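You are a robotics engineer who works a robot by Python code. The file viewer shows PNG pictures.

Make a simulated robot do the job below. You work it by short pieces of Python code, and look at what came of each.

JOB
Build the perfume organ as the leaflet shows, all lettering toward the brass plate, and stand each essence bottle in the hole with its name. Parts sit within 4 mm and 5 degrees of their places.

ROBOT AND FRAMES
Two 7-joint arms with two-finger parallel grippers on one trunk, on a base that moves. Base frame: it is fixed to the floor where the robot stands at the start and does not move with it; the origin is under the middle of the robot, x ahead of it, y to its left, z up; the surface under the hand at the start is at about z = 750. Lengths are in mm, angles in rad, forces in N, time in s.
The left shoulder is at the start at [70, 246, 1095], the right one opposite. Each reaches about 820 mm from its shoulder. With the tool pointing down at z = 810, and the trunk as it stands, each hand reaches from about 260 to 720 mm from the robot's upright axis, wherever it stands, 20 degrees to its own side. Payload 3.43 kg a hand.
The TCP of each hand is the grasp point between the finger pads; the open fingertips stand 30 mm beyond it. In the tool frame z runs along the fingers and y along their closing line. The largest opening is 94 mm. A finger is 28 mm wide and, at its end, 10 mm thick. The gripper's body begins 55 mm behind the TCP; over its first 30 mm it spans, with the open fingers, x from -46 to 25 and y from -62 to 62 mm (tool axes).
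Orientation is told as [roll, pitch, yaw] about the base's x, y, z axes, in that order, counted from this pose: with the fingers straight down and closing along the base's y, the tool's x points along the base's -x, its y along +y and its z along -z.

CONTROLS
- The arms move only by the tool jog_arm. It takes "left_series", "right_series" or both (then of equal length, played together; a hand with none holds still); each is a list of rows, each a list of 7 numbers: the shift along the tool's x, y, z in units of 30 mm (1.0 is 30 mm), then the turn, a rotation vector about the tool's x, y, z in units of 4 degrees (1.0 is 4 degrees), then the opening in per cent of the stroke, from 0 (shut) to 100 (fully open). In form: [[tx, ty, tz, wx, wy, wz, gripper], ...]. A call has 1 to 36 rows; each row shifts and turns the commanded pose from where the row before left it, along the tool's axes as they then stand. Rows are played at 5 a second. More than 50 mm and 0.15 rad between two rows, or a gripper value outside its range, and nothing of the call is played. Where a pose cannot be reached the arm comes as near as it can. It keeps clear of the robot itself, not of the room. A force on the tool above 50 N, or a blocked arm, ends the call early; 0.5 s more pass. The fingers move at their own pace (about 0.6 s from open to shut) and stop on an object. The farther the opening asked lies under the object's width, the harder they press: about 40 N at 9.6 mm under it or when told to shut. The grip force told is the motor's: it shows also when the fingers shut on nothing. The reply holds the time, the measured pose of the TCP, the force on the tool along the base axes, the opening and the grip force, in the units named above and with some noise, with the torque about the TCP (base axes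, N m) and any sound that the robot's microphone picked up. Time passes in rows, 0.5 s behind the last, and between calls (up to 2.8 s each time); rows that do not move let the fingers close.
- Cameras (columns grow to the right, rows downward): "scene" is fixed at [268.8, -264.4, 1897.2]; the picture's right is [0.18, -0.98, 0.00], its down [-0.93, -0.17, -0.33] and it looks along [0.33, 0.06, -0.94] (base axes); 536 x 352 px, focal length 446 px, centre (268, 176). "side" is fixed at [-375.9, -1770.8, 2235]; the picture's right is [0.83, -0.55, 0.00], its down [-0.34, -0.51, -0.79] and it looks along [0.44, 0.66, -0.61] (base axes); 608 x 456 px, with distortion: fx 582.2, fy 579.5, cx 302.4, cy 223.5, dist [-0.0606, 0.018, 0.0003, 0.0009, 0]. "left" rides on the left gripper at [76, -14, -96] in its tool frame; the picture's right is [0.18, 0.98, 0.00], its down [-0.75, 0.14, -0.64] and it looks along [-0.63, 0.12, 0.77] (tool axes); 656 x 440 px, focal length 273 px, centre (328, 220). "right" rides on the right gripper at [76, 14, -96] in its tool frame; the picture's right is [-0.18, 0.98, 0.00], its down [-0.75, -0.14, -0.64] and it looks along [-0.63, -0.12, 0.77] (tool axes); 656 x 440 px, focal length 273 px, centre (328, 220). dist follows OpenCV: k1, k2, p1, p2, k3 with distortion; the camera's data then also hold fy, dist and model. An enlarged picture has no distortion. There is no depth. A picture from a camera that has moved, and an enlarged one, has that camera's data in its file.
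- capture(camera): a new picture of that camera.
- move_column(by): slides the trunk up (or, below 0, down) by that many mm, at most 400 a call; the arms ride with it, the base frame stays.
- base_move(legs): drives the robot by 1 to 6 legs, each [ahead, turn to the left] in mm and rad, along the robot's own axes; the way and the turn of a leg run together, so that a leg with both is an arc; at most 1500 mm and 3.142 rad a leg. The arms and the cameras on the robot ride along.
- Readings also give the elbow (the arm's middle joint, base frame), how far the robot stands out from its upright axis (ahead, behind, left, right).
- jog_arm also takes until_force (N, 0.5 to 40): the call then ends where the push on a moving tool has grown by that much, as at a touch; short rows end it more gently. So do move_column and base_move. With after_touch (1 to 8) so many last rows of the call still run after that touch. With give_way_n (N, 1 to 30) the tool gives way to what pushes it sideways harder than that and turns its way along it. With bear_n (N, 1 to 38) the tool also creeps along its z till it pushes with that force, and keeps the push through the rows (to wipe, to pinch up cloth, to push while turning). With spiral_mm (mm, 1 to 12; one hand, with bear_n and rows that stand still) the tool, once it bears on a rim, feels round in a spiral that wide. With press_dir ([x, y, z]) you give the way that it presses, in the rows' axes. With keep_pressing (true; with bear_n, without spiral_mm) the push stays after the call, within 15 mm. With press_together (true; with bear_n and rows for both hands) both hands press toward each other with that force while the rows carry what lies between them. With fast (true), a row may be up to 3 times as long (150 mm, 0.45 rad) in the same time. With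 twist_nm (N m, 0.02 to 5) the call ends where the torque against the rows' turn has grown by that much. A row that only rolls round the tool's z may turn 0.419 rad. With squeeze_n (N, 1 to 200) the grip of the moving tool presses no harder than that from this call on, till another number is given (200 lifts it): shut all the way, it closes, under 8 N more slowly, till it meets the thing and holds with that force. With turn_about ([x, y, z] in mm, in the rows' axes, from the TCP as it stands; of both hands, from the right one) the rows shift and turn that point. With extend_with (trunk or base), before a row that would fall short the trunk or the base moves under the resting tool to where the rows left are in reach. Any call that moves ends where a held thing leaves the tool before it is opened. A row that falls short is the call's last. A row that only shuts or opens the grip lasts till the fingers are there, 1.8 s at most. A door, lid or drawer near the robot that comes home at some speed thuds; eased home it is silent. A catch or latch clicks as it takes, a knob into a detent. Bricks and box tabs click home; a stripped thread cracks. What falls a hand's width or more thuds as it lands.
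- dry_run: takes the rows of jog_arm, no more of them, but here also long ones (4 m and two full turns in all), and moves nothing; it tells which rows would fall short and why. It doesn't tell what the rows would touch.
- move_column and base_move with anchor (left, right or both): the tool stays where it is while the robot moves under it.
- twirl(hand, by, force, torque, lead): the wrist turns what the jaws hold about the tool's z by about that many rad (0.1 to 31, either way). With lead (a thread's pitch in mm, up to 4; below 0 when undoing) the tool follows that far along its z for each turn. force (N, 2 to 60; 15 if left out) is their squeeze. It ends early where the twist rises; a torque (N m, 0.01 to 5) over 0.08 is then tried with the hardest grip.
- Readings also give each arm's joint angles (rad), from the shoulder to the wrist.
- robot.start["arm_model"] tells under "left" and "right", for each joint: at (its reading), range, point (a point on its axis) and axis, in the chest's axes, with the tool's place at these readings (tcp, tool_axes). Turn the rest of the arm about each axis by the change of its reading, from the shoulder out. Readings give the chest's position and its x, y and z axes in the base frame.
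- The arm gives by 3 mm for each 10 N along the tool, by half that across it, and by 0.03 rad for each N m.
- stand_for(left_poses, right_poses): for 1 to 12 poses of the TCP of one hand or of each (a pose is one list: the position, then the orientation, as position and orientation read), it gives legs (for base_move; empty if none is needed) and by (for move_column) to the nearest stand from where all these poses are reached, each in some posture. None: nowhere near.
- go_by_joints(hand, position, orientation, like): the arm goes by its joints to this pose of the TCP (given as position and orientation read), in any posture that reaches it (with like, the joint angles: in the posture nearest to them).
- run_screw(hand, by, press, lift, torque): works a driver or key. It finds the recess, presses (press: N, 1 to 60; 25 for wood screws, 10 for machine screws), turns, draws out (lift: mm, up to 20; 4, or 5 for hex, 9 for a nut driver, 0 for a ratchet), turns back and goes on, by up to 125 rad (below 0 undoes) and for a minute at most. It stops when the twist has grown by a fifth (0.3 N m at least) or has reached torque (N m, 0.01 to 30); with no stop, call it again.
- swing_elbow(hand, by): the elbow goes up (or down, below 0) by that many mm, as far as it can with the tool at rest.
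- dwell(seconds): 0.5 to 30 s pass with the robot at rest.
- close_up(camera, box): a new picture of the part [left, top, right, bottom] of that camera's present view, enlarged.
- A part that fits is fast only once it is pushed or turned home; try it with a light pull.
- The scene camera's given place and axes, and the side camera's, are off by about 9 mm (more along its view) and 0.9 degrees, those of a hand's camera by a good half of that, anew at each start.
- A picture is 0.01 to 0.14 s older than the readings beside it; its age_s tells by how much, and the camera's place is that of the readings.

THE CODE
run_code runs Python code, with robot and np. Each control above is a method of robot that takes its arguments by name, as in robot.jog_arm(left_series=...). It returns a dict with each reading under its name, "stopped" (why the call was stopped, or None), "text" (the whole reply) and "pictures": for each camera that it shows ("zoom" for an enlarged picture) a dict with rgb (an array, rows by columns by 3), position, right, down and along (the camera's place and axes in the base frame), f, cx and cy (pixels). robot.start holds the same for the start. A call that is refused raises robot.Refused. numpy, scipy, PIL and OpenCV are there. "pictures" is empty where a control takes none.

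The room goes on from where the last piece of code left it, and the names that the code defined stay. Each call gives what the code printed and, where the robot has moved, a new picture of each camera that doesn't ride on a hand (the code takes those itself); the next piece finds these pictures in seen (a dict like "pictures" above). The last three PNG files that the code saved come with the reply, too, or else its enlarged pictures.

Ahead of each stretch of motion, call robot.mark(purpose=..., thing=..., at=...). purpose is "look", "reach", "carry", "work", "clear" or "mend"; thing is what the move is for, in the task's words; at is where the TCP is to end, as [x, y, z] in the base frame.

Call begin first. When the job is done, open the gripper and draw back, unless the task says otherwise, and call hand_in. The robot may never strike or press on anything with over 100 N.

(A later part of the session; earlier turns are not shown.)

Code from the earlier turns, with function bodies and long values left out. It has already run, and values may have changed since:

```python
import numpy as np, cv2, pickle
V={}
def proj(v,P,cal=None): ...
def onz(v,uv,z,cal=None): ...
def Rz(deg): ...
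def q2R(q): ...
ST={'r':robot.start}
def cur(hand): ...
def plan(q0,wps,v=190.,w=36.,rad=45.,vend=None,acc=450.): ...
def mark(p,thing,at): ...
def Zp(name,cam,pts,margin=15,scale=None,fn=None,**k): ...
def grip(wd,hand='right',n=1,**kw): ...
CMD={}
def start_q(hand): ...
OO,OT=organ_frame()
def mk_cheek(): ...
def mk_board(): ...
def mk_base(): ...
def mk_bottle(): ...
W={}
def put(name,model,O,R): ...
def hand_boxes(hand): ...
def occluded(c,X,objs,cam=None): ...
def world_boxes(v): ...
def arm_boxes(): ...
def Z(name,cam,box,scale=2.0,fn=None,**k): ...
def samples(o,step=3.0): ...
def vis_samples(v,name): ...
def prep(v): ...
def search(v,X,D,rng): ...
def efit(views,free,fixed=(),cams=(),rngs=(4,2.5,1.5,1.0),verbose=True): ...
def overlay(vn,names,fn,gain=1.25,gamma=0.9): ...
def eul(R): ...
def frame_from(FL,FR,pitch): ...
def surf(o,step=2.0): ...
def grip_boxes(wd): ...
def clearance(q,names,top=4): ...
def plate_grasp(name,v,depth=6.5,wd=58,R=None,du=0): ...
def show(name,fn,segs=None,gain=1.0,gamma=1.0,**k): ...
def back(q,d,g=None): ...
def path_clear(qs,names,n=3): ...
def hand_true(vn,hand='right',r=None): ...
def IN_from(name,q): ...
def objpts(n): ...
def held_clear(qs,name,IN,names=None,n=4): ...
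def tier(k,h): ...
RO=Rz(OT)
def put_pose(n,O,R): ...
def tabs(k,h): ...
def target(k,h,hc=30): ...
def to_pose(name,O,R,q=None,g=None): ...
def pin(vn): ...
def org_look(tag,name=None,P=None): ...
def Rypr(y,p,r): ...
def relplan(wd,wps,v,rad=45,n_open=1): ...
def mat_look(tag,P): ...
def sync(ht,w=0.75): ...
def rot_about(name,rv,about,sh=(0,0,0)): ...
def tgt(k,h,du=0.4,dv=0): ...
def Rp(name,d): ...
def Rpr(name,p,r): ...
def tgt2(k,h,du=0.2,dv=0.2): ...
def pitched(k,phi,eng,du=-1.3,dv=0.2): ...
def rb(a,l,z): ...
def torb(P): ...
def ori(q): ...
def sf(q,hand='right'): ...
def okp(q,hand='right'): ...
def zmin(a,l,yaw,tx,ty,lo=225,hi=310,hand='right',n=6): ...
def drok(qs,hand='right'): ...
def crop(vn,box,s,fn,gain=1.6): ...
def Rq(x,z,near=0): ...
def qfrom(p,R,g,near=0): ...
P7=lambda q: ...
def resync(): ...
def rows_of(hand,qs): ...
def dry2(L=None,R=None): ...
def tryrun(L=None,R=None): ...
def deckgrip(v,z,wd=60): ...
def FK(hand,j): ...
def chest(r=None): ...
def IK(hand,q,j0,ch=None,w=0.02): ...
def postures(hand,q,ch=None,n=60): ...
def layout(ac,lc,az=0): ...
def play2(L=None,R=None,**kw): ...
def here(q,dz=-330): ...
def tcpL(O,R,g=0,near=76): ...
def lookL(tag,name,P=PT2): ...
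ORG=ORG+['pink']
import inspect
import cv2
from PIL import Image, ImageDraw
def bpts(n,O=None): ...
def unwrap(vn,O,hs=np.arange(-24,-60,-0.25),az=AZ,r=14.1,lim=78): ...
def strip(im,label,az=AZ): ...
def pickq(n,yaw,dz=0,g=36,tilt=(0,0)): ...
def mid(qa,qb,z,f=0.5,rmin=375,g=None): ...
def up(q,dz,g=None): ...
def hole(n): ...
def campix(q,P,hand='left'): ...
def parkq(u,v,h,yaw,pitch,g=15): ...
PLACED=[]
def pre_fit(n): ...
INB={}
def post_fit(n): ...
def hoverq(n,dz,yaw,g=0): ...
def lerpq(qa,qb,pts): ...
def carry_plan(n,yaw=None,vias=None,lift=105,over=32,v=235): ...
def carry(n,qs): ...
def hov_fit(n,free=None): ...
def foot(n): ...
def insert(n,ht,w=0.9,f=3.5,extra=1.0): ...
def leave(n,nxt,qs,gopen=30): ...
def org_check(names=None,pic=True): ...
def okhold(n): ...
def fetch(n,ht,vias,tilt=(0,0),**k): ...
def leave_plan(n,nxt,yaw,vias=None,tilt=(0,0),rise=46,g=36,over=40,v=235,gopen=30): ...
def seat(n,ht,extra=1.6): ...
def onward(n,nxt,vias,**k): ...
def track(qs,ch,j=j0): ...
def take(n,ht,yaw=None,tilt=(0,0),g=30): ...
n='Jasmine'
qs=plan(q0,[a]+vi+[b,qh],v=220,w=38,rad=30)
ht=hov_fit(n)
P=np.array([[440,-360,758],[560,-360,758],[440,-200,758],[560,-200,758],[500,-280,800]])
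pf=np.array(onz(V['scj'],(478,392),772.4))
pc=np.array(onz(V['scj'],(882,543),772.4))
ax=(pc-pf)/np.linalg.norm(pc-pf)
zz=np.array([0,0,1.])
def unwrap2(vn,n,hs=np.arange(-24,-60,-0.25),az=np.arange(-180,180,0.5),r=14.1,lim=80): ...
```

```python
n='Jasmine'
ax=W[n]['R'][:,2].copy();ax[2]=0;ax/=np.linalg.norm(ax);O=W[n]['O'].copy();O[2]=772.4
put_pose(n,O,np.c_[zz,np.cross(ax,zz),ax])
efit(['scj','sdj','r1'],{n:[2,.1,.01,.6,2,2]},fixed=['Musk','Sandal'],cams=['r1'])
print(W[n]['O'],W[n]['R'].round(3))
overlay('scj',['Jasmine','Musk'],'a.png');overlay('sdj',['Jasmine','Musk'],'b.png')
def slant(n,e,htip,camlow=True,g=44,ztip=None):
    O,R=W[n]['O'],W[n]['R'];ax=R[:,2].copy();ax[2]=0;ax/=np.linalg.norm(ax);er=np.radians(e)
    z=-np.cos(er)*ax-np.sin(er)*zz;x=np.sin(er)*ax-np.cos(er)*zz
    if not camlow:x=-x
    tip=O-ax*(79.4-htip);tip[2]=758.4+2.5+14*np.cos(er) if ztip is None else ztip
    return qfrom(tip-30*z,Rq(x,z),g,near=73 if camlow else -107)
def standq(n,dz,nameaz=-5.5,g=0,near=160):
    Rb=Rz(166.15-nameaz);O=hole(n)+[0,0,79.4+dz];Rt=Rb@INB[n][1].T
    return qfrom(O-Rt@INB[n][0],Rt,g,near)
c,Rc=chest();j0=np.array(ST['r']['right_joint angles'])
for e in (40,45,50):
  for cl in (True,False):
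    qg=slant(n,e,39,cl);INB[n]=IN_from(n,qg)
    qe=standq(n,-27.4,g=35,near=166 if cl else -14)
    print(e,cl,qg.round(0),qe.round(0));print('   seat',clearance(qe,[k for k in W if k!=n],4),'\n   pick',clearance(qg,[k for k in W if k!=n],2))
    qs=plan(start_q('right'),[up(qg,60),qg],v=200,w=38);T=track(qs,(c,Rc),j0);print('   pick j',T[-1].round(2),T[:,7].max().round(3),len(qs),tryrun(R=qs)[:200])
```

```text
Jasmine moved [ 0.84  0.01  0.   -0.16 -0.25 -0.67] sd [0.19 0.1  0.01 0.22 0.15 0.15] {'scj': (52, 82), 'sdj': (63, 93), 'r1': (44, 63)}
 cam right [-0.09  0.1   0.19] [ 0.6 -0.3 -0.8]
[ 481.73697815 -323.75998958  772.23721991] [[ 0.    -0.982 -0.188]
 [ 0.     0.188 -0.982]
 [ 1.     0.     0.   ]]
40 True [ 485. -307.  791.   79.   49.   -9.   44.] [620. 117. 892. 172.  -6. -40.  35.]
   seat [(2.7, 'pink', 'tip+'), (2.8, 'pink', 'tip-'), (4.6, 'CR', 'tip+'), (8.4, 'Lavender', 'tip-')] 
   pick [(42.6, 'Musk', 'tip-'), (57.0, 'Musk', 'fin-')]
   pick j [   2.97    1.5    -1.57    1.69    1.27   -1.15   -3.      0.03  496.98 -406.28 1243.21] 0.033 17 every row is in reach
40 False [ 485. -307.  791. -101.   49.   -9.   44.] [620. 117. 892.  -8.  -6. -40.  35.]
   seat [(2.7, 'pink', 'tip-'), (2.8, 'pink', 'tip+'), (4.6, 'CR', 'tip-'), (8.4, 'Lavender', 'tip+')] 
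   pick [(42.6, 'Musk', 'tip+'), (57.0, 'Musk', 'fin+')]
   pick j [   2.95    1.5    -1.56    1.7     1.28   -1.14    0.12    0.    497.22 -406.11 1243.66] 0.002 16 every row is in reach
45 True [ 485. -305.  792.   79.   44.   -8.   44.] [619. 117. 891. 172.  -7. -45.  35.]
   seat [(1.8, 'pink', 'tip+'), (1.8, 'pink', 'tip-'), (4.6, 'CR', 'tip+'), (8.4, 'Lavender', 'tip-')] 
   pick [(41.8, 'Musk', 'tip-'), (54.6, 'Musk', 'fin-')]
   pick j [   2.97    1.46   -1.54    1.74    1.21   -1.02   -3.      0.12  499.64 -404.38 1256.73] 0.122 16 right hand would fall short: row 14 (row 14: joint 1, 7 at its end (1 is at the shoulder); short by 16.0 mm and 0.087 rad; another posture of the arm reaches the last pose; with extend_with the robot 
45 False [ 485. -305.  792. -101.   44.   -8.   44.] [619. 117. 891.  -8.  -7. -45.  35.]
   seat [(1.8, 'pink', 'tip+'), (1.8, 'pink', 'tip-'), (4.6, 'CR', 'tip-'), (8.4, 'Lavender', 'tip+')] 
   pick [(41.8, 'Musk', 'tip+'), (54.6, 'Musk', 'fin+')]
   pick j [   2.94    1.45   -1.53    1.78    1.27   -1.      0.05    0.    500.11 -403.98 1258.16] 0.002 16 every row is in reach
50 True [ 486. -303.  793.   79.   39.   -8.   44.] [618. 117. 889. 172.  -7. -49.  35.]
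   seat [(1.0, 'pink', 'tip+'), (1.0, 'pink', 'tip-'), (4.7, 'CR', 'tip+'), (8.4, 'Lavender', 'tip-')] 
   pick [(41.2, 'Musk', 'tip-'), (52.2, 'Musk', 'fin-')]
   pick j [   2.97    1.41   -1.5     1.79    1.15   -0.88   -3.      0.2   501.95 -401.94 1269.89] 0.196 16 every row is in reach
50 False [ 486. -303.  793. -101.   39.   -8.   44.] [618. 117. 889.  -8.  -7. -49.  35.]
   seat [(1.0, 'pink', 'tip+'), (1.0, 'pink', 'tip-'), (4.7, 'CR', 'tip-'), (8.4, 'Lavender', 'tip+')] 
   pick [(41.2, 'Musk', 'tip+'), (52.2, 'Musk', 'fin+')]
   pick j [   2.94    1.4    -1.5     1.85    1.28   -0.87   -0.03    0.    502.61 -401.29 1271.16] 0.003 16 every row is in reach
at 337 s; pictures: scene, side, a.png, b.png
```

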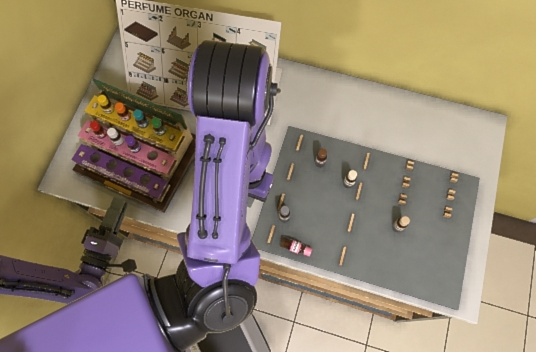

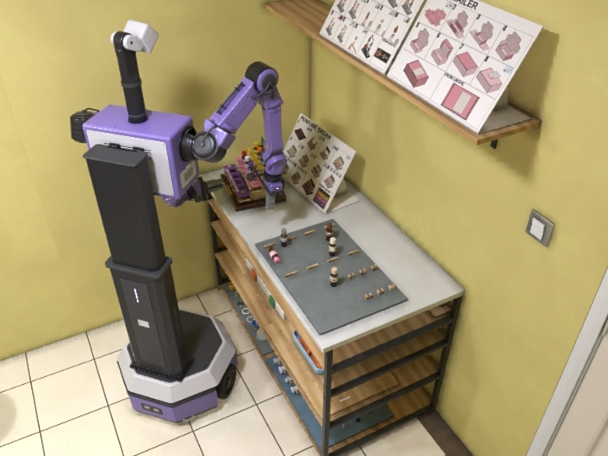

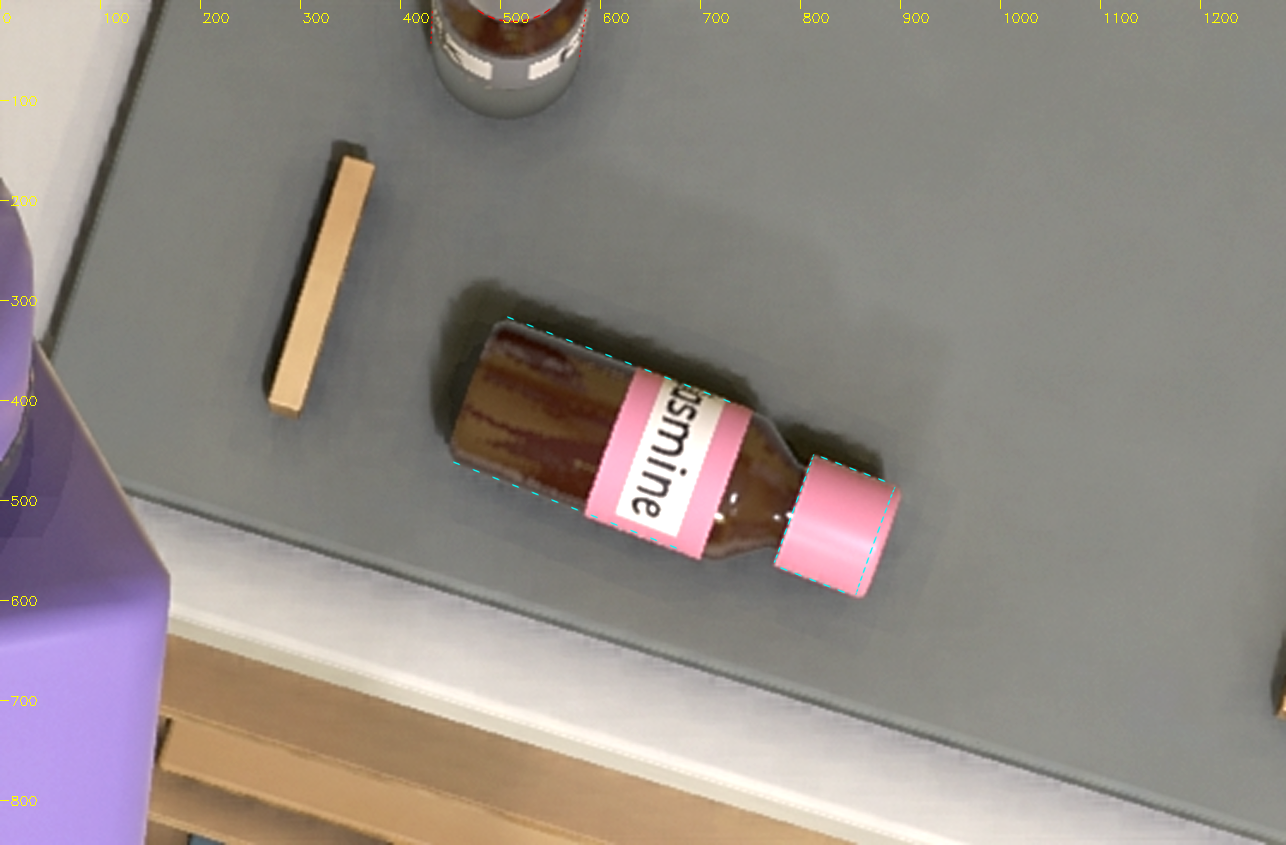

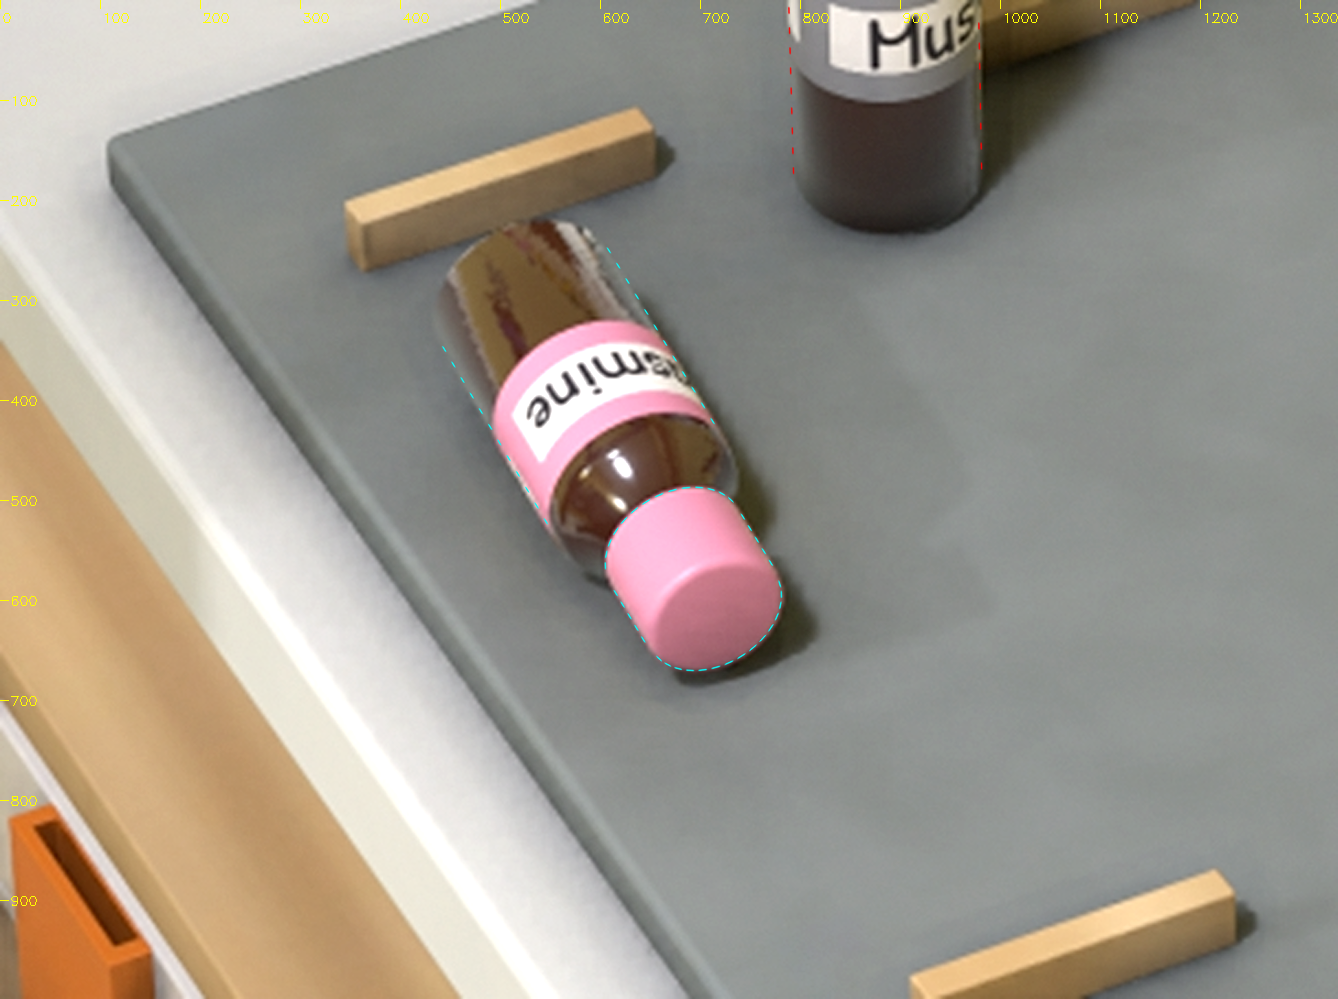

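```python
resync();CMD['right'][6]=0;CMD['left'][6]=15
E=41;HT=39.5
qg=slant(n,E,HT,False);INB[n]=IN_from(n,qg);print(qg,INB[n])
qpre=up(qg,30)
q0=start_q('right')
QR=plan(q0,lerpq(q0,up(qpre,40),[[520,-255,915]])+[up(qpre,40),qpre],v=200,w=38,rad=25)
QR=[np.r_[q[:6],min(44,8*(i+1))] for i,q in enumerate(QR)]
qL=parkq(-150,-55,75,4,0)
QL=plan(start_q('left'),[qL],v=100,w=20)
print(np.array(QR).round(0));print(qL,path_clear(QR,list(W),4));print(tryrun(L=QL,R=QR))
def carry2(q0):
    qh=standq(n,10,near=-14);b=up(qh,20);b[:2]+=(RO@[-6,-8,0])[:2]
    a=up(q0,62,0)
    v1=np.r_[540,-215,922,q0[3]+22,a[4]*.5,a[5]*.5,0]
    v2=np.r_[605,-105,945,(q0[3]+qh[3])/2,0,0,0]
    v3=np.r_[604,25,952,qh[3]-22,qh[4]*.5,qh[5]*.5,0]
    return plan(np.r_[q0[:6],0],[a,v1,v2,v3,b,qh],v=200,w=38,rad=30)
Q2=carry2(qg);print(np.array(Q2).round(0))
oth=[k for k in W if k!=n]
print(path_clear(Q2,oth,4),held_clear(Q2,n,INB[n],n=7))
T=track(list(QR)+[qg]+list(Q2),chest(),np.array(ST['r']['right_joint angles']));print(T[::2].round(2))
print(tryrun(R=[QR[4],QR[9],qpre,qg]+list(Q2)))
qe=standq(n,-27.4,g=35,near=-14);Rt=q2R(qe);print('cam at seat',RO.T@(qe[:3]+Rt@[76,14,-96]-OO),clearance(qe,oth,5))
```

```text
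[ 484.97668527 -306.80807352  791.14770499 -100.8194232    48.12895994   -9.19800061   44.        ] (array([-25.59465849,   0.        ,  -0.61892125]), array([[ 0.75479653,  0.00000073, -0.65595899],
       [ 0.00000097, -1.        ,  0.        ],
       [-0.65595899, -0.00000063, -0.75479653]]))
[[ 552. -168.  923.  -16.    4.    7.    8.]
 [ 547. -181.  922.  -22.    7.    6.   16.]
 [ 543. -193.  921.  -28.   10.    4.   24.]
 [ 538. -206.  920.  -35.   14.    3.   32.]
 [ 534. -218.  918.  -41.   17.    2.   40.]
 [ 529. -230.  917.  -48.   20.    1.   44.]
 [ 524. -242.  916.  -54.   24.   -0.   44.]
 [ 519. -253.  912.  -61.   27.   -2.   44.]
 [ 514. -263.  906.  -67.   31.   -3.   44.]
 [ 509. -272.  898.  -74.   34.   -4.   44.]
 [ 503. -280.  889.  -80.   37.   -5.   44.]
 [ 497. -288.  880.  -86.   41.   -6.   44.]
 [ 492. -297.  871.  -93.   44.   -8.   44.]
 [ 486. -305.  854.  -99.   47.   -9.   44.]
 [ 485. -307.  830. -101.   48.   -9.   44.]
 [ 485. -307.  821. -101.   48.   -9.   44.]]
[406.61294062 191.97981584 850.41740704  80.15213105 -15.39294472 -88.67388146  15.        ] [((15.0, 'Jasmine', 'tip+'), 15), ((21.1, 'Jasmine', 'tip+'), 14), ((36.1, 'Musk', 'tip+'), 10), ((37.8, 'Musk', 'tip+'), 9)]
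every row is in reach
[[ 485. -307.  800. -101.   48.   -9.    0.]
 [ 485. -307.  826. -101.   48.   -9.    0.]
 [ 492. -295.  860.  -98.   45.   -9.    0.]
 [ 504. -274.  877.  -93.   40.   -8.    0.]
 [ 517. -254.  893.  -88.   34.   -7.    0.]
 [ 529. -233.  908.  -83.   29.   -5.    0.]
 [ 542. -211.  921.  -78.   23.   -4.    0.]
 [ 556. -188.  928.  -73.   18.   -3.    0.]
 [ 570. -164.  933.  -68.   13.   -2.    0.]
 [ 584. -141.  938.  -62.    8.   -1.    0.]
 [ 597. -116.  942.  -57.    3.   -1.    0.]
 [ 604.  -85.  946.  -51.   -0.   -3.    0.]
 [ 605.  -54.  948.  -45.   -1.   -8.    0.]
 [ 604.  -24.  949.  -39.   -2.  -13.    0.]
 [ 604.    6.  951.  -34.   -3.  -17.    0.]
 [ 605.   32.  952.  -28.   -3.  -22.    0.]
 [ 607.   54.  951.  -23.   -4.  -27.    0.]
 [ 609.   76.  951.  -17.   -5.  -32.    0.]
 [ 611.   97.  950.  -12.   -5.  -37.    0.]
 [ 617.  114.  938.   -8.   -6.  -40.    0.]
 [ 620.  117.  930.   -8.   -6.  -41.    0.]]
[((27.2, 'yellow', 'tip-'), 20), ((32.8, 'Musk', 'tip+'), 4), ((33.1, 'Lavender', 'tip+'), 19), ((40.6, 'Musk', 'tip+'), 3)] [(9.9, 'pink', 20), (12.6, 'yellow', 20), (12.9, 'S3', 20), (20.5, 'CR', 20), (22.1, 'Lavender', 20), (30.4, 'Lime', 20), (31.0, 'Musk', 4)]
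[[   2.54    0.48   -0.53    2.37    0.16   -0.17    0.16    0.    536.8  -191.98 1444.77]
 [   2.72    0.67   -0.75    2.4     0.16   -0.12    0.12    0.    524.17 -264.8  1439.14]
 [   2.97    0.81   -1.05    2.39    0.26   -0.15    0.01    0.    495.21 -327.66 1428.34]
 [   2.97    0.83   -1.22    2.35    0.96   -0.36   -0.49    0.    493.78 -334.53 1423.66]
 [   2.97    0.91   -1.36    2.27    1.11   -0.59   -0.42    0.    496.58 -349.87 1404.82]
 [   2.97    1.03   -1.46    2.16    1.19   -0.8    -0.26    0.    500.59 -368.87 1374.03]
 [   2.97    1.17   -1.55    2.02    1.24   -1.02   -0.04    0.    502.41 -385.77 1337.72]
 [   2.97    1.36   -1.59    1.84    1.28   -1.14    0.11    0.    501.25 -401.02 1284.03]
 [   2.97    1.49   -1.57    1.71    1.28   -1.11    0.11    0.    497.53 -405.98 1246.67]
 [   2.96    1.37   -1.58    1.83    1.28   -1.13    0.1     0.    501.23 -401.55 1280.07]
 [   2.96    1.1    -1.47    2.13    1.26   -0.84   -0.1     0.    503.22 -376.21 1356.89]
 [   2.97    0.89   -1.25    2.33    1.28   -0.46   -0.31    0.    497.49 -345.08 1409.07]
 [   2.92    0.78   -0.93    2.42    1.27   -0.09   -0.39    0.    500.77 -313.58 1434.08]
 [   2.82    0.78   -0.55    2.38    1.57    0.33   -0.83    0.    517.56 -293.37 1430.44]
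 [   2.6     0.65   -0.18    2.29    1.58    0.52   -0.86    0.    540.66 -230.25 1433.12]
 [   2.46    0.45    0.05    2.29    1.28    0.57   -0.55    0.    542.06 -159.39 1438.35]
 [   2.37    0.23    0.21    2.22    1.16    0.69   -0.46    0.    527.08  -89.08 1435.85]
 [   2.3     0.01    0.29    2.13    1.14    0.81   -0.51    0.    498.76  -26.99 1425.32]
 [   2.2    -0.18    0.3     1.97    1.15    0.91   -0.61    0.    474.01   21.95 1397.69]]
every row is in reach
cam at seat [-46.26877136 -74.37930986 139.81639071] [(3.0, 'pink', 'tip+'), (3.0, 'pink', 'tip-'), (4.7, 'CR', 'tip-'), (8.4, 'Lavender', 'tip+'), (8.9, 'Lavender', 'fin+')]
at 337 s; pictures: scene, side
```

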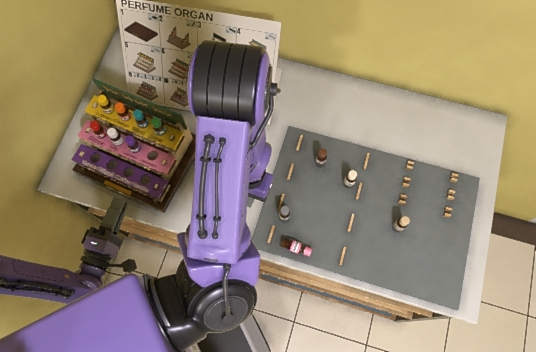

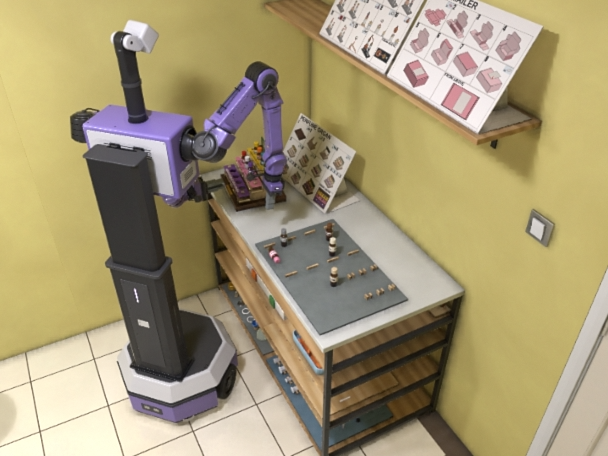

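```python
mark('mend','Jasmine bottle',qpre[:3])
r=play2(L=QL,R=QR);print(r['stopped'])
def lie_fit(free=[1.5,.1,.01,.5,1.5,1.5]):
    Z('r1','right',[0,0,656,440],2.0);Z('r2','right',[250,40,410,220],2.0)
    Zp('scj','scene',P,5);Zp('sdj','side',P,5)
    efit(['r1','r2','scj','sdj'],{n:free},fixed=['Musk'],cams=['r1'])
    ht=hand_true('r1','right');print('ht',ht.round(2),'\nread',cur('right').round(2),'\nCMD',CMD['right'].round(2))
    print(W[n]['O'],W[n]['R'][:,2],'\nin tool',IN_from(n,ht)[0].round(2),IN_from(n,ht)[1][:,2].round(3))
    overlay('r1',[n,'Musk'],'a.png');overlay('sdj',[n,'Musk'],'b.png')
    return ht
ht=lie_fit()
```

```text
t=340.5 q=[406.5, 192.2, 848.4, 80.39, -14.91, -88.54, 14.9] F=[1.1, -0.1, 0.5] mean=None T=[-0.01, -0.01, 0.01] gf=0.1 j=[1.31, -0.01, 0.32, 1.72, -1.49, 1.95, 0.41] el=[235.3, 369.7, 1151.6] stop=
   err [-0.11  0.22 -2.02  0.23  0.49  0.14]
t=340.5 q=[483.9, -307.0, 821.3, -100.86, 47.96, -9.41, 44.3] F=[-0.6, 0.0, 0.1] mean=None T=[0.01, 0.0, 0.01] gf=0.2 j=[2.59, 1.38, -1.27, 1.82, 1.39, -1.2, 0.07] el=[517.6, -385.6, 1272.6] stop=
   err [-1.08 -0.19  0.15 -0.04 -0.17 -0.22]
None
Jasmine moved [ 0.25  0.   -0.    0.14 -0.12 -0.55] sd [0.37 0.1  0.01 0.48 0.57 0.58] {'r1': (54, 68), 'r2': (24, 70)}
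 cam right [ 0.06 -0.06  0.01] [ 0.3  0.8 -0.5]
ht [ 484.36 -306.12  820.81 -100.82   48.03   -9.45   44.3 ] 
read [ 483.9  -307.    821.3  -100.86   47.96   -9.41   44.3 ] 
CMD [ 484.98 -306.81  821.15 -100.82   48.13   -9.2    44.  ]
[ 481.96195121 -323.24464051  772.379425  ] [-0.18345427 -0.98302823  0.00014713] 
in tool [-47.87   0.69  18.79] [-0.657  0.006 -0.754]
at 340 s; pictures: scene, side, a.png, b.png
```

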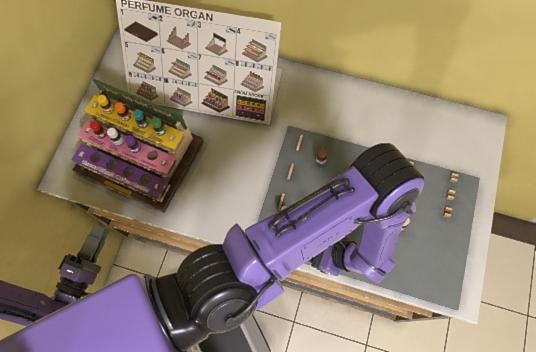

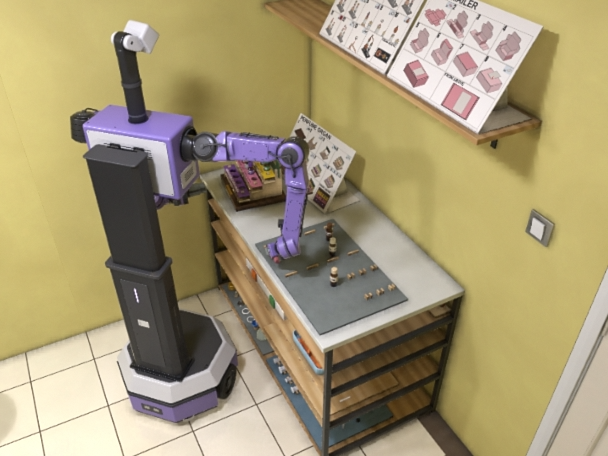

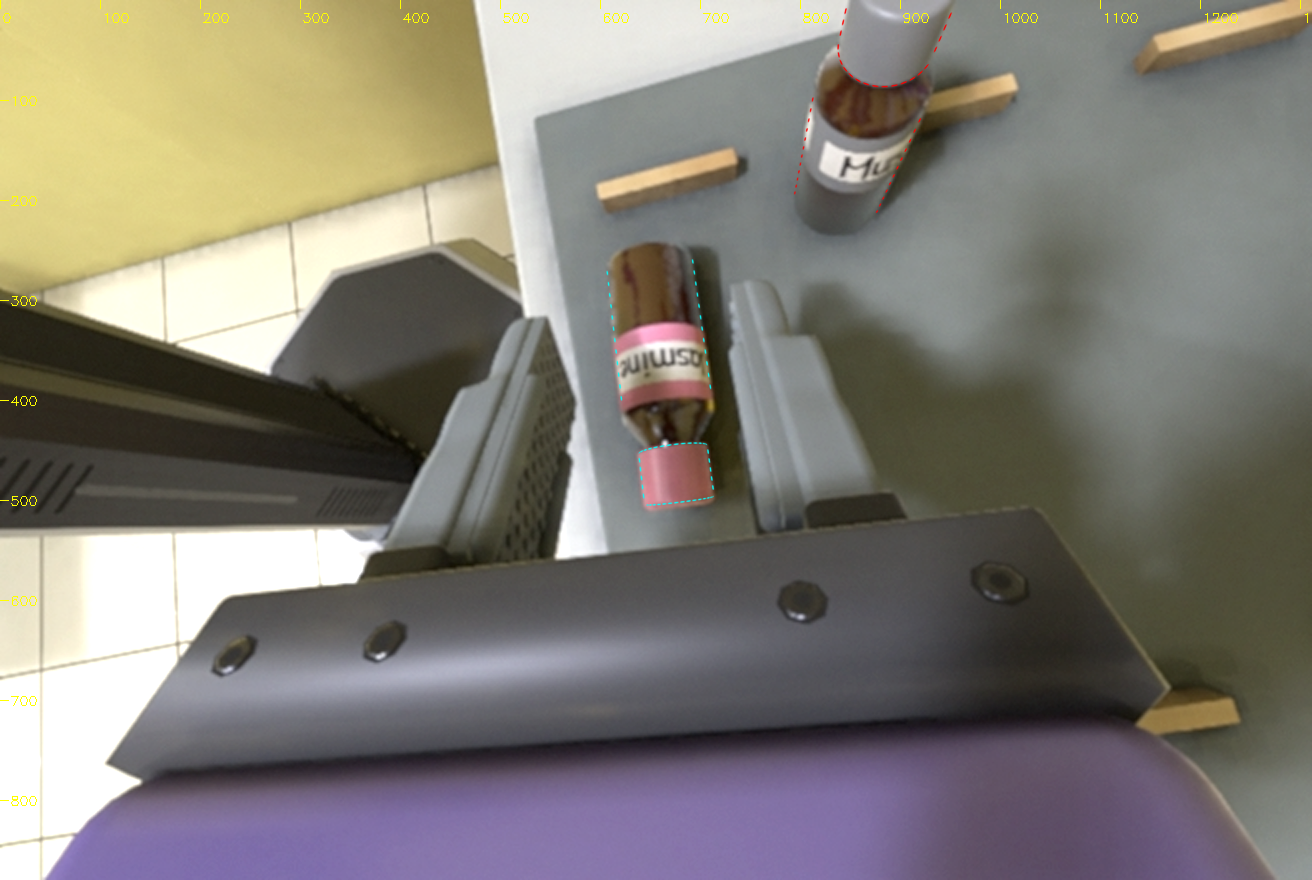

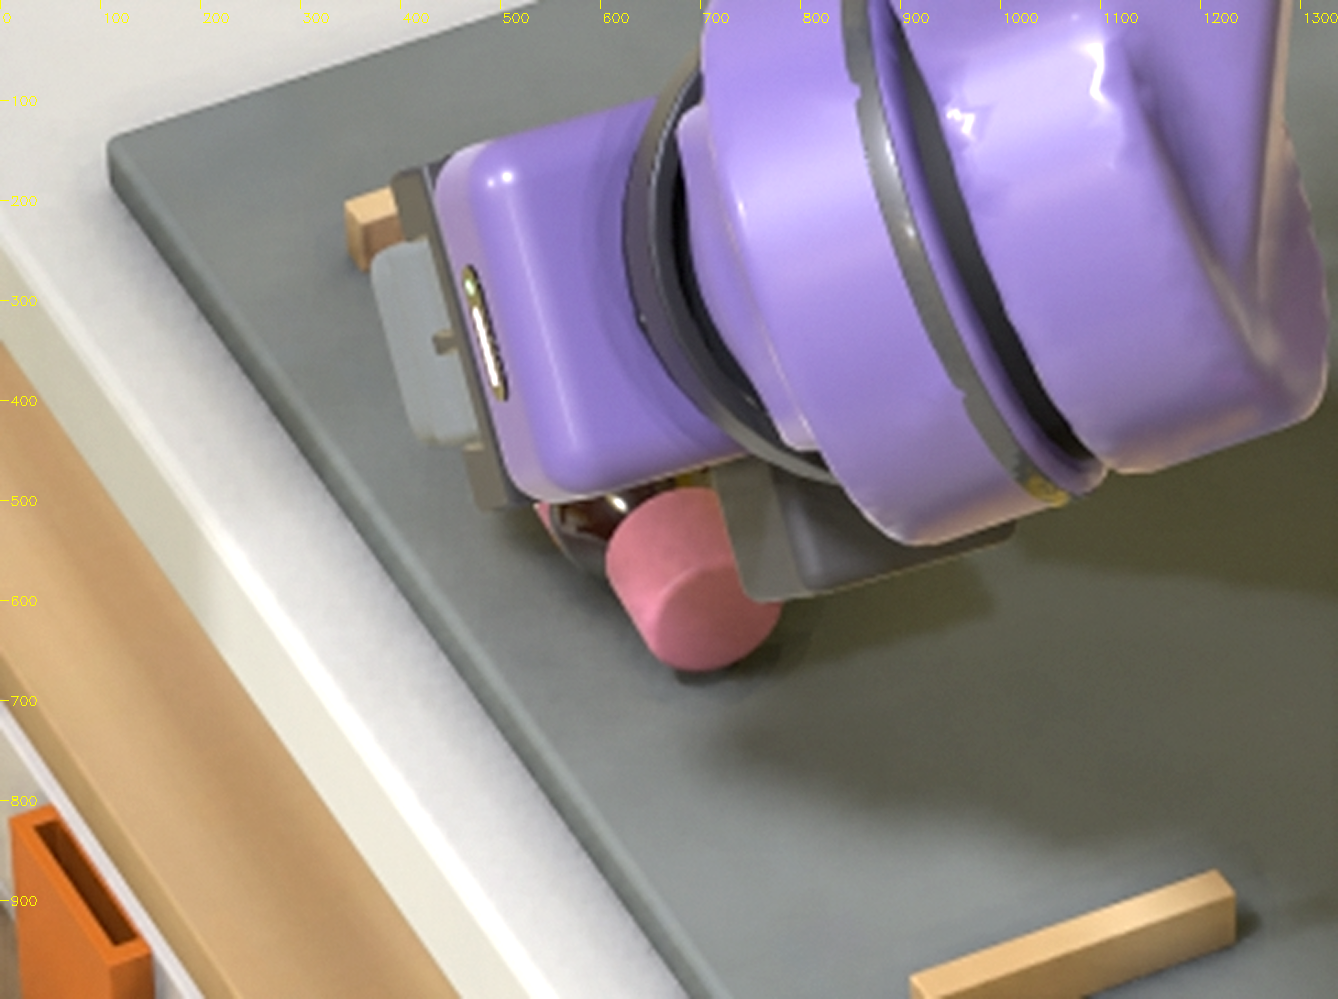

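```python
sync(ht,0.85)
qg=slant(n,E,HT,False,g=38)
qs=plan(start_q('right'),[qg],v=40,w=15)
mark('mend','Jasmine bottle',qg[:3])
r=play2(R=qs,until_force=4);print(r['stopped'])
r=grip(0);CMD['right'][6]=0
ht=lie_fit([1.5,1.0,.01,.5,1.5,1.5])
```

```text
t=342.5 q=[485.0, -307.1, 791.8, -100.31, 48.05, -8.92, 38.1] F=[0.0, -0.1, -0.6] mean=None T=[-0.01, -0.01, 0.0] gf=0.0 j=[2.59, 1.48, -1.22, 1.71, 1.32, -1.15, 0.09] el=[506.0, -398.0, 1246.8] stop=
   err [-0.13 -0.82  0.65  0.26 -0.12  0.07]
None
t=343.1 q=[485.1, -307.3, 791.6, -100.26, 48.08, -8.79, 26.0] F=[-0.9, 0.3, 0.3] mean=[0.27, -0.01, -0.35] T=[-0.01, 0.02, 0.01] gf=40.4 j=[2.59, 1.48, -1.22, 1.71, 1.32, -1.15, 0.09] el=[506.0, -398.0, 1246.8] stop=
Jasmine moved [ 0.53  0.63  0.   -0.04 -0.8   0.09] sd [0.39 0.7  0.01 0.49 0.65 0.83] {'r1': (42, 90), 'r2': (26, 80)}
 cam right [ 0.03 -0.01 -0.06] [0.  0.  0.4]
ht [ 485.21 -307.2   791.99 -100.31   48.1    -8.85   26.  ] 
read [ 485.1  -307.3   791.6  -100.26   48.08   -8.79   26.  ] 
CMD [ 485.13 -306.28  791.15 -100.57   48.17   -8.99    0.  ]
[ 482.7350165  -323.4754742   772.33758788] [-0.17438063 -0.98461575  0.01110055] 
in tool [-25.63   0.47   0.51] [-0.649  0.005 -0.761]
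at 343 s; pictures: scene, side, a.png, b.png
```

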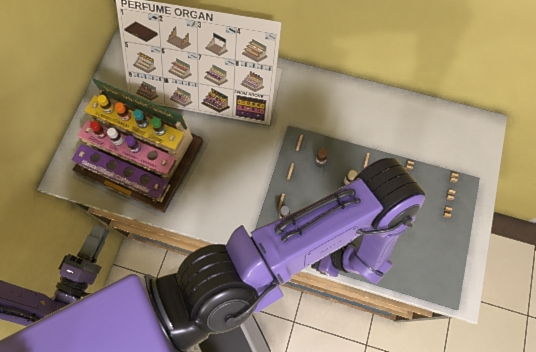

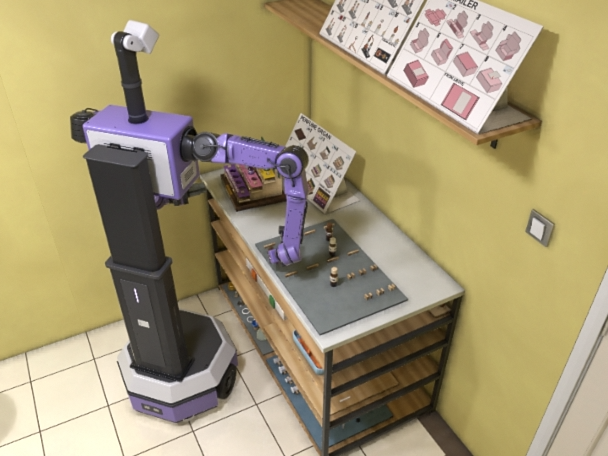

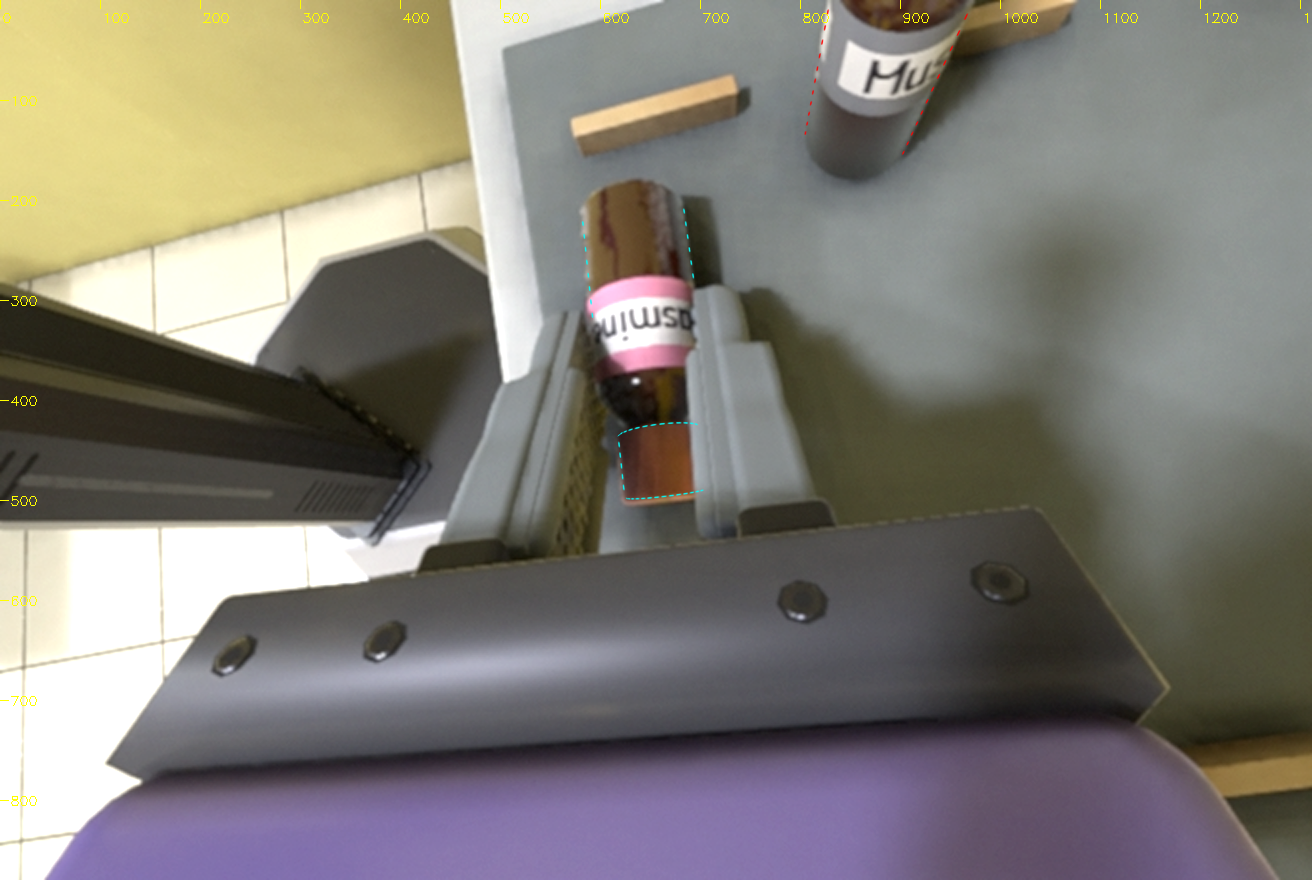

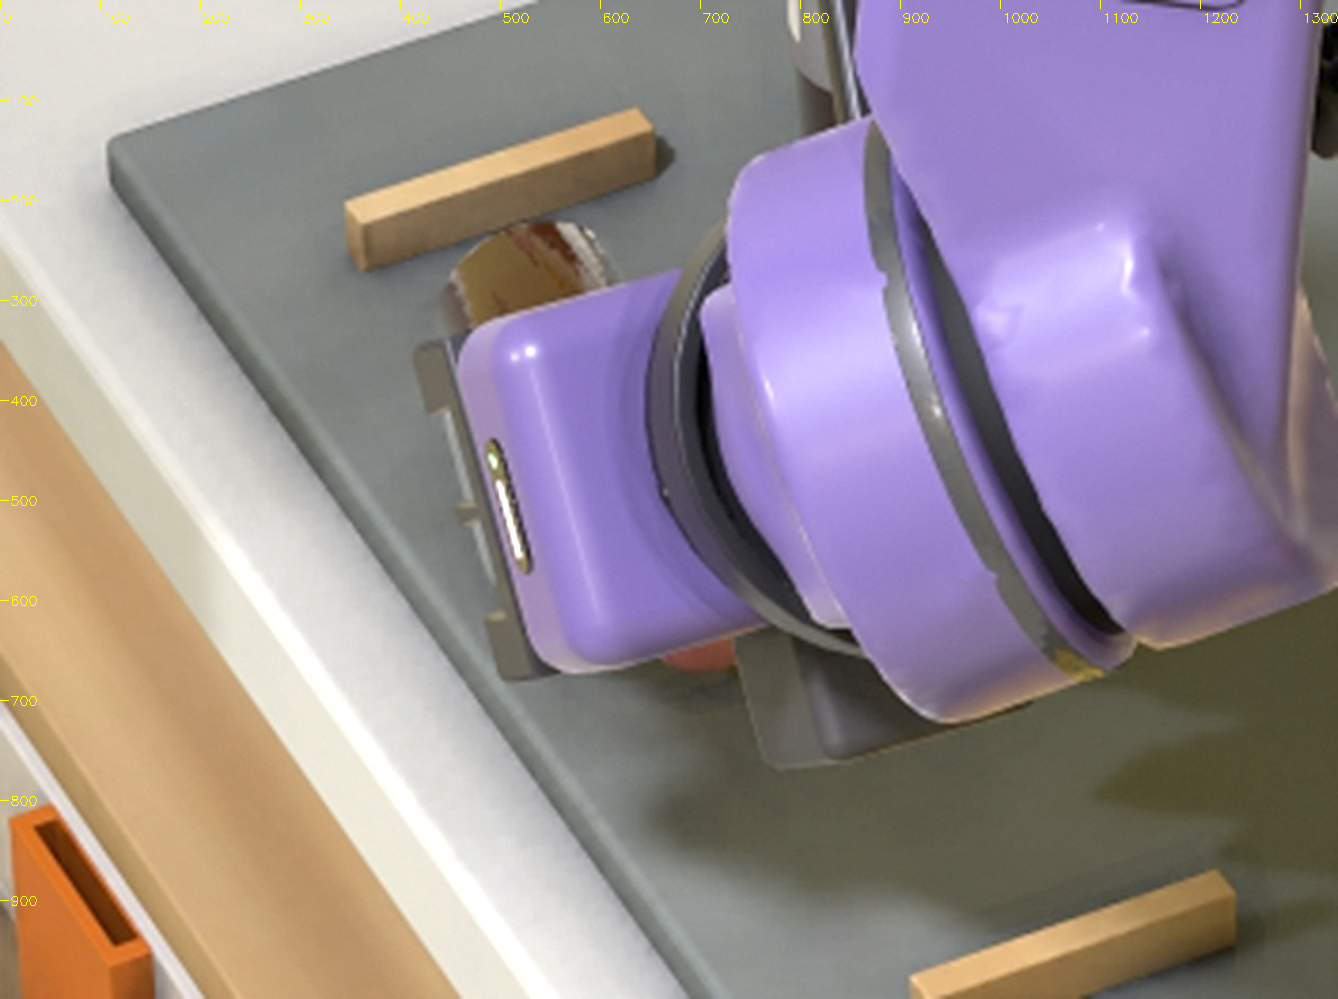

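```python
ax=W[n]['R'][:,2].copy();ax[2]=0;ax/=np.linalg.norm(ax)
put_pose(n,W[n]['O']+0.8*ax,np.c_[zz,np.cross(ax,zz),ax])
INB[n]=IN_from(n,ht);print(INB[n])
Image.fromarray(unwrap2('r2',n)).save('a.png')
sync(ht,0.8)
Q2=carry2(start_q('right'));oth=[k for k in W if k!=n]
print(np.array(Q2).round(0)[[0,1,2,-3,-2,-1]]);print(path_clear(Q2,oth,4),held_clear(Q2,n,INB[n],n=7));print(tryrun(R=Q2))
print(tryrun(R=list(Q2)+[standq(n,-27.4,near=-14)]))
```

```text
(array([-26.15265308,   0.47023133,  -0.08838098]), array([[ 0.75362948, -0.00243136, -0.65729499],
       [ 0.00147644, -0.99998437,  0.00539181],
       [-0.65729783, -0.00503388, -0.75361411]]))
[[ 485. -307.  800. -100.   48.   -9.    0.]
 [ 485. -307.  826. -100.   48.   -9.    0.]
 [ 492. -295.  860.  -98.   45.   -8.    0.]
 [ 610.   97.  950.  -12.   -5.  -37.    0.]
 [ 616.  114.  938.   -8.   -6.  -41.    0.]
 [ 619.  117.  930.   -8.   -6.  -41.    0.]]
[((27.7, 'yellow', 'tip-'), 20), ((32.9, 'Musk', 'tip+'), 4), ((33.5, 'Lavender', 'tip+'), 19), ((40.8, 'Musk', 'tip+'), 3)] [(9.9, 'pink', 20), (12.6, 'yellow', 20), (12.9, 'S3', 20), (20.5, 'CR', 20), (22.1, 'Lavender', 20), (30.4, 'Lime', 20), (30.5, 'Musk', 4)]
every row is in reach
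every row is in reach
at 343 s; pictures: scene, side, a.png
```

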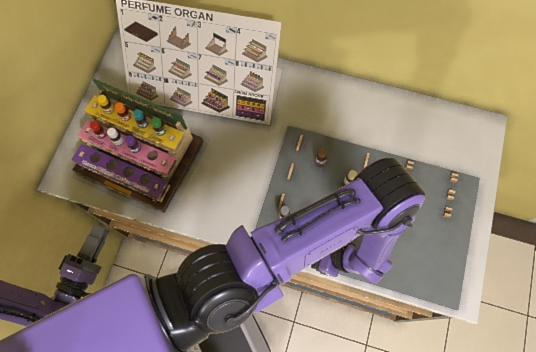

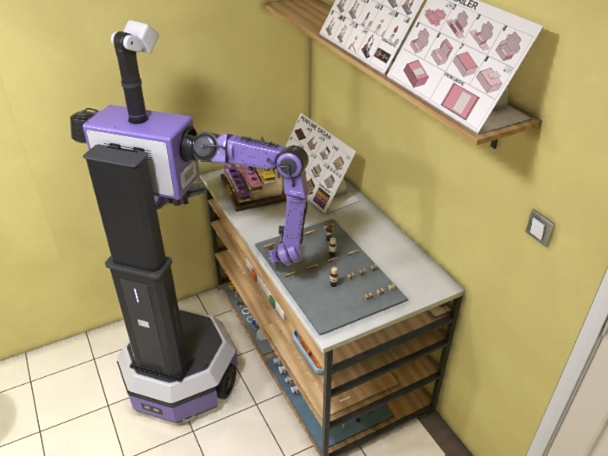

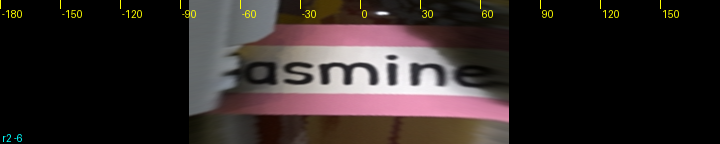

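```python
standq.__defaults__=(-3.0,0,160)
Q2=carry2(start_q('right'))
mark('mend','Jasmine bottle',Q2[-1][:3]);r=play2(R=Q2);print(r['stopped'])
if not r['stopped']:
    ht=hov_fit(n,[1.0,1.0,.01,.8,.8,.8])
    overlay('r1',ORG+PLACED+[n],'a.png');overlay('sd1',ORG+PLACED+[n],'b.png');overlay('l1',ORG+PLACED+[n],'c.png')
```

```text
Traceback (most recent call last):
  File "code200", line 3, in <module>
    mark('mend','Jasmine bottle',Q2[-1][:3]);r=play2(R=Q2);print(r['stopped'])
                                               ~~~~~^^^^^^
  File "code139", line 3, in play2
    if 'every row' not in t: raise RuntimeError(t)
                             ^^^^^^^^^^^^^^^^^^^^^
RuntimeError: right hand would fall short: row 15, 16, 17, 18, 19, 20 (row 15: the arm would meet the robot's body; short by 8.0 mm and 0.035 rad; another posture of the arm reaches the last pose; with extend_with the robot looks for a place from which the rows are in reach)
at 343 s; pictures: scene, side
```

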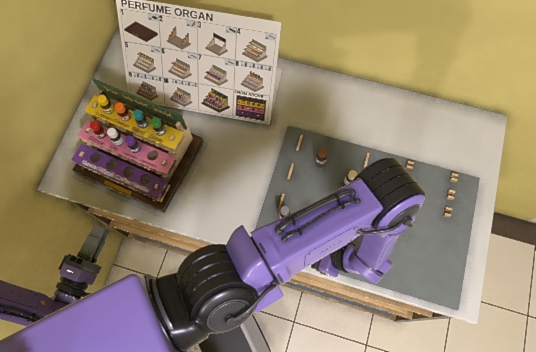

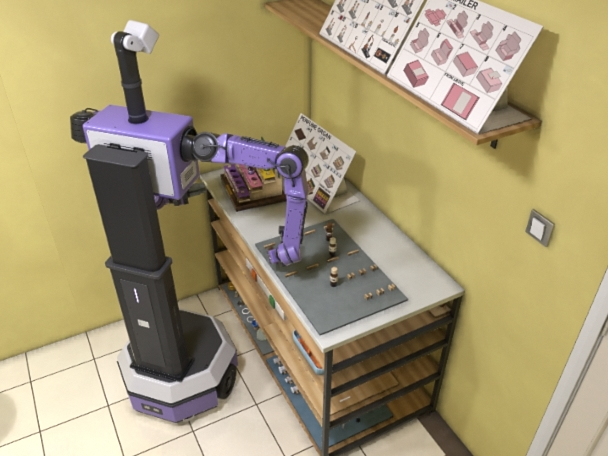

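```python
d=robot.dry_run(**dry2(None,Q2));print({k:v for k,v in d.items() if k!='pictures'})
rng=np.random.default_rng(0)
def carry3(q0,x1,x2,x3,z2,f1,t2,f3,pert=0):
    qh=standq(n,10,near=-14);b=up(qh,20);b[:2]+=(RO@[-6,-8,0])[:2]
    a=up(q0,62,0)
    v1=np.r_[x1,-225,925,q0[3]+22,a[4]*f1,a[5]*f1,0]
    v2=np.r_[x2,-105,z2,(q0[3]+qh[3])/2,*t2,0]
    v3=np.r_[x3,25,952,qh[3]-22,qh[4]*f3,qh[5]*f3,0]
    wp=[a,v1,v2,v3,b,qh]
    if pert: wp=[w+np.r_[rng.normal(0,3,3),rng.normal(0,1.5,3),0] for w in wp]
    return plan(np.r_[q0[:6],0],wp,v=200,w=38,rad=30)
VAR=[(540,605,604,945,.5,(0,0),.5),(560,640,615,940,.5,(0,0),.5),(570,660,620,935,.5,(0,0),.4),(560,640,615,930,.3,(-8,0),.5),(560,640,615,930,.6,(10,0),.3),(570,660,620,930,.6,(12,-12),.6),(560,630,612,920,.4,(0,8),.2)]
for v in VAR:
    res=[]
    for k in range(5):
        t=tryrun(R=carry3(start_q('right'),*v,pert=k>0));res.append('ok' if 'every row' in t else t[28:90])
    print(v,res)
```

```text
{'stopped': None, 'text': "right hand would fall short: row 15, 16, 17, 18, 19, 20 (row 15: the arm would meet the robot's body; short by 8.0 mm and 0.035 rad; another posture of the arm reaches the last pose; with extend_with the robot looks for a place from which the rows are in reach)", 'right hand would fall short': "row 15, 16, 17, 18, 19, 20 (row 15: the arm would meet the robot's body; short by 8.0 mm and 0.035 rad; another posture of the arm reaches the last pose; with extend_with the robot looks for a place from which the rows are in reach)"}
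(540, 605, 604, 945, 0.5, (0, 0), 0.5) [' row 15, 16, 17, 18, 19, 20 (row 15: the arm would meet the ro', 'ok', ' row 15, 16, 17, 18, 19, 20 (row 15: the arm would meet the ro', " row 15, 17 (row 15: the arm would meet the robot's body; shor", ' row 15, 16, 17, 18, 19, 20 (row 15: the arm would meet the ro']
(560, 640, 615, 940, 0.5, (0, 0), 0.5) [' row 15, 16, 17, 18, 19, 20 (row 15: the arm would meet the ro', 'ok', " row 15, 18 (row 15: the arm would meet the robot's body; shor", " row 16, 19 (row 16: the arm would meet the robot's body; shor", " row 14, 16 (row 14: the arm would meet the robot's body; shor"]
(570, 660, 620, 935, 0.5, (0, 0), 0.4) [" row 15, 17 (row 15: the arm would meet the robot's body; shor", " row 15, 17 (row 15: the arm would meet the robot's body; shor", " row 15, 18 (row 15: the arm would meet the robot's body; shor", " row 15, 18 (row 15: the arm would meet the robot's body; shor", " row 15, 16, 17, 18, 19 (row 15: the arm would meet the robot'"]
(560, 640, 615, 930, 0.3, (-8, 0), 0.5) [" row 16, 18 (row 16: the arm would meet the robot's body; shor", " row 15, 17 (row 15: the arm would meet the robot's body; shor", " row 15 (row 15: the arm would meet the robot's body; short by", " row 17 (row 17: the arm would meet the robot's body; short by", " row 16, 18 (row 16: the arm would meet the robot's body; shor"]
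(560, 640, 615, 930, 0.6, (10, 0), 0.3) [" row 14, 16 (row 14: the arm would meet the robot's body; shor", " row 14, 17 (row 14: the arm would meet the robot's body; shor", " row 15, 18 (row 15: the arm would meet the robot's body; shor", " row 15, 18 (row 15: the arm would meet the robot's body; shor", " row 15, 17 (row 15: the arm would meet the robot's body; shor"]
(570, 660, 620, 930, 0.6, (12, -12), 0.6) [' row 14, 15, 16, 17, 18, 19 (row 14: the arm would meet the ro', " row 14, 15, 16, 17, 18 (row 14: the arm would meet the robot'", 'ok', 'ok', " row 14, 15, 16, 17, 18 (row 14: the arm would meet the robot'"]
(560, 630, 612, 920, 0.4, (0, 8), 0.2) [" row 16 (row 16: the arm would meet the robot's body; short by", " row 16 (row 16: the arm would meet the robot's body; short by", " row 15 (row 15: the arm would meet the robot's body; short by", " row 16 (row 16: the arm would meet the robot's body; short by", " row 16 (row 16: the arm would meet the robot's body; short by"]
at 343 s; pictures: scene, side
```

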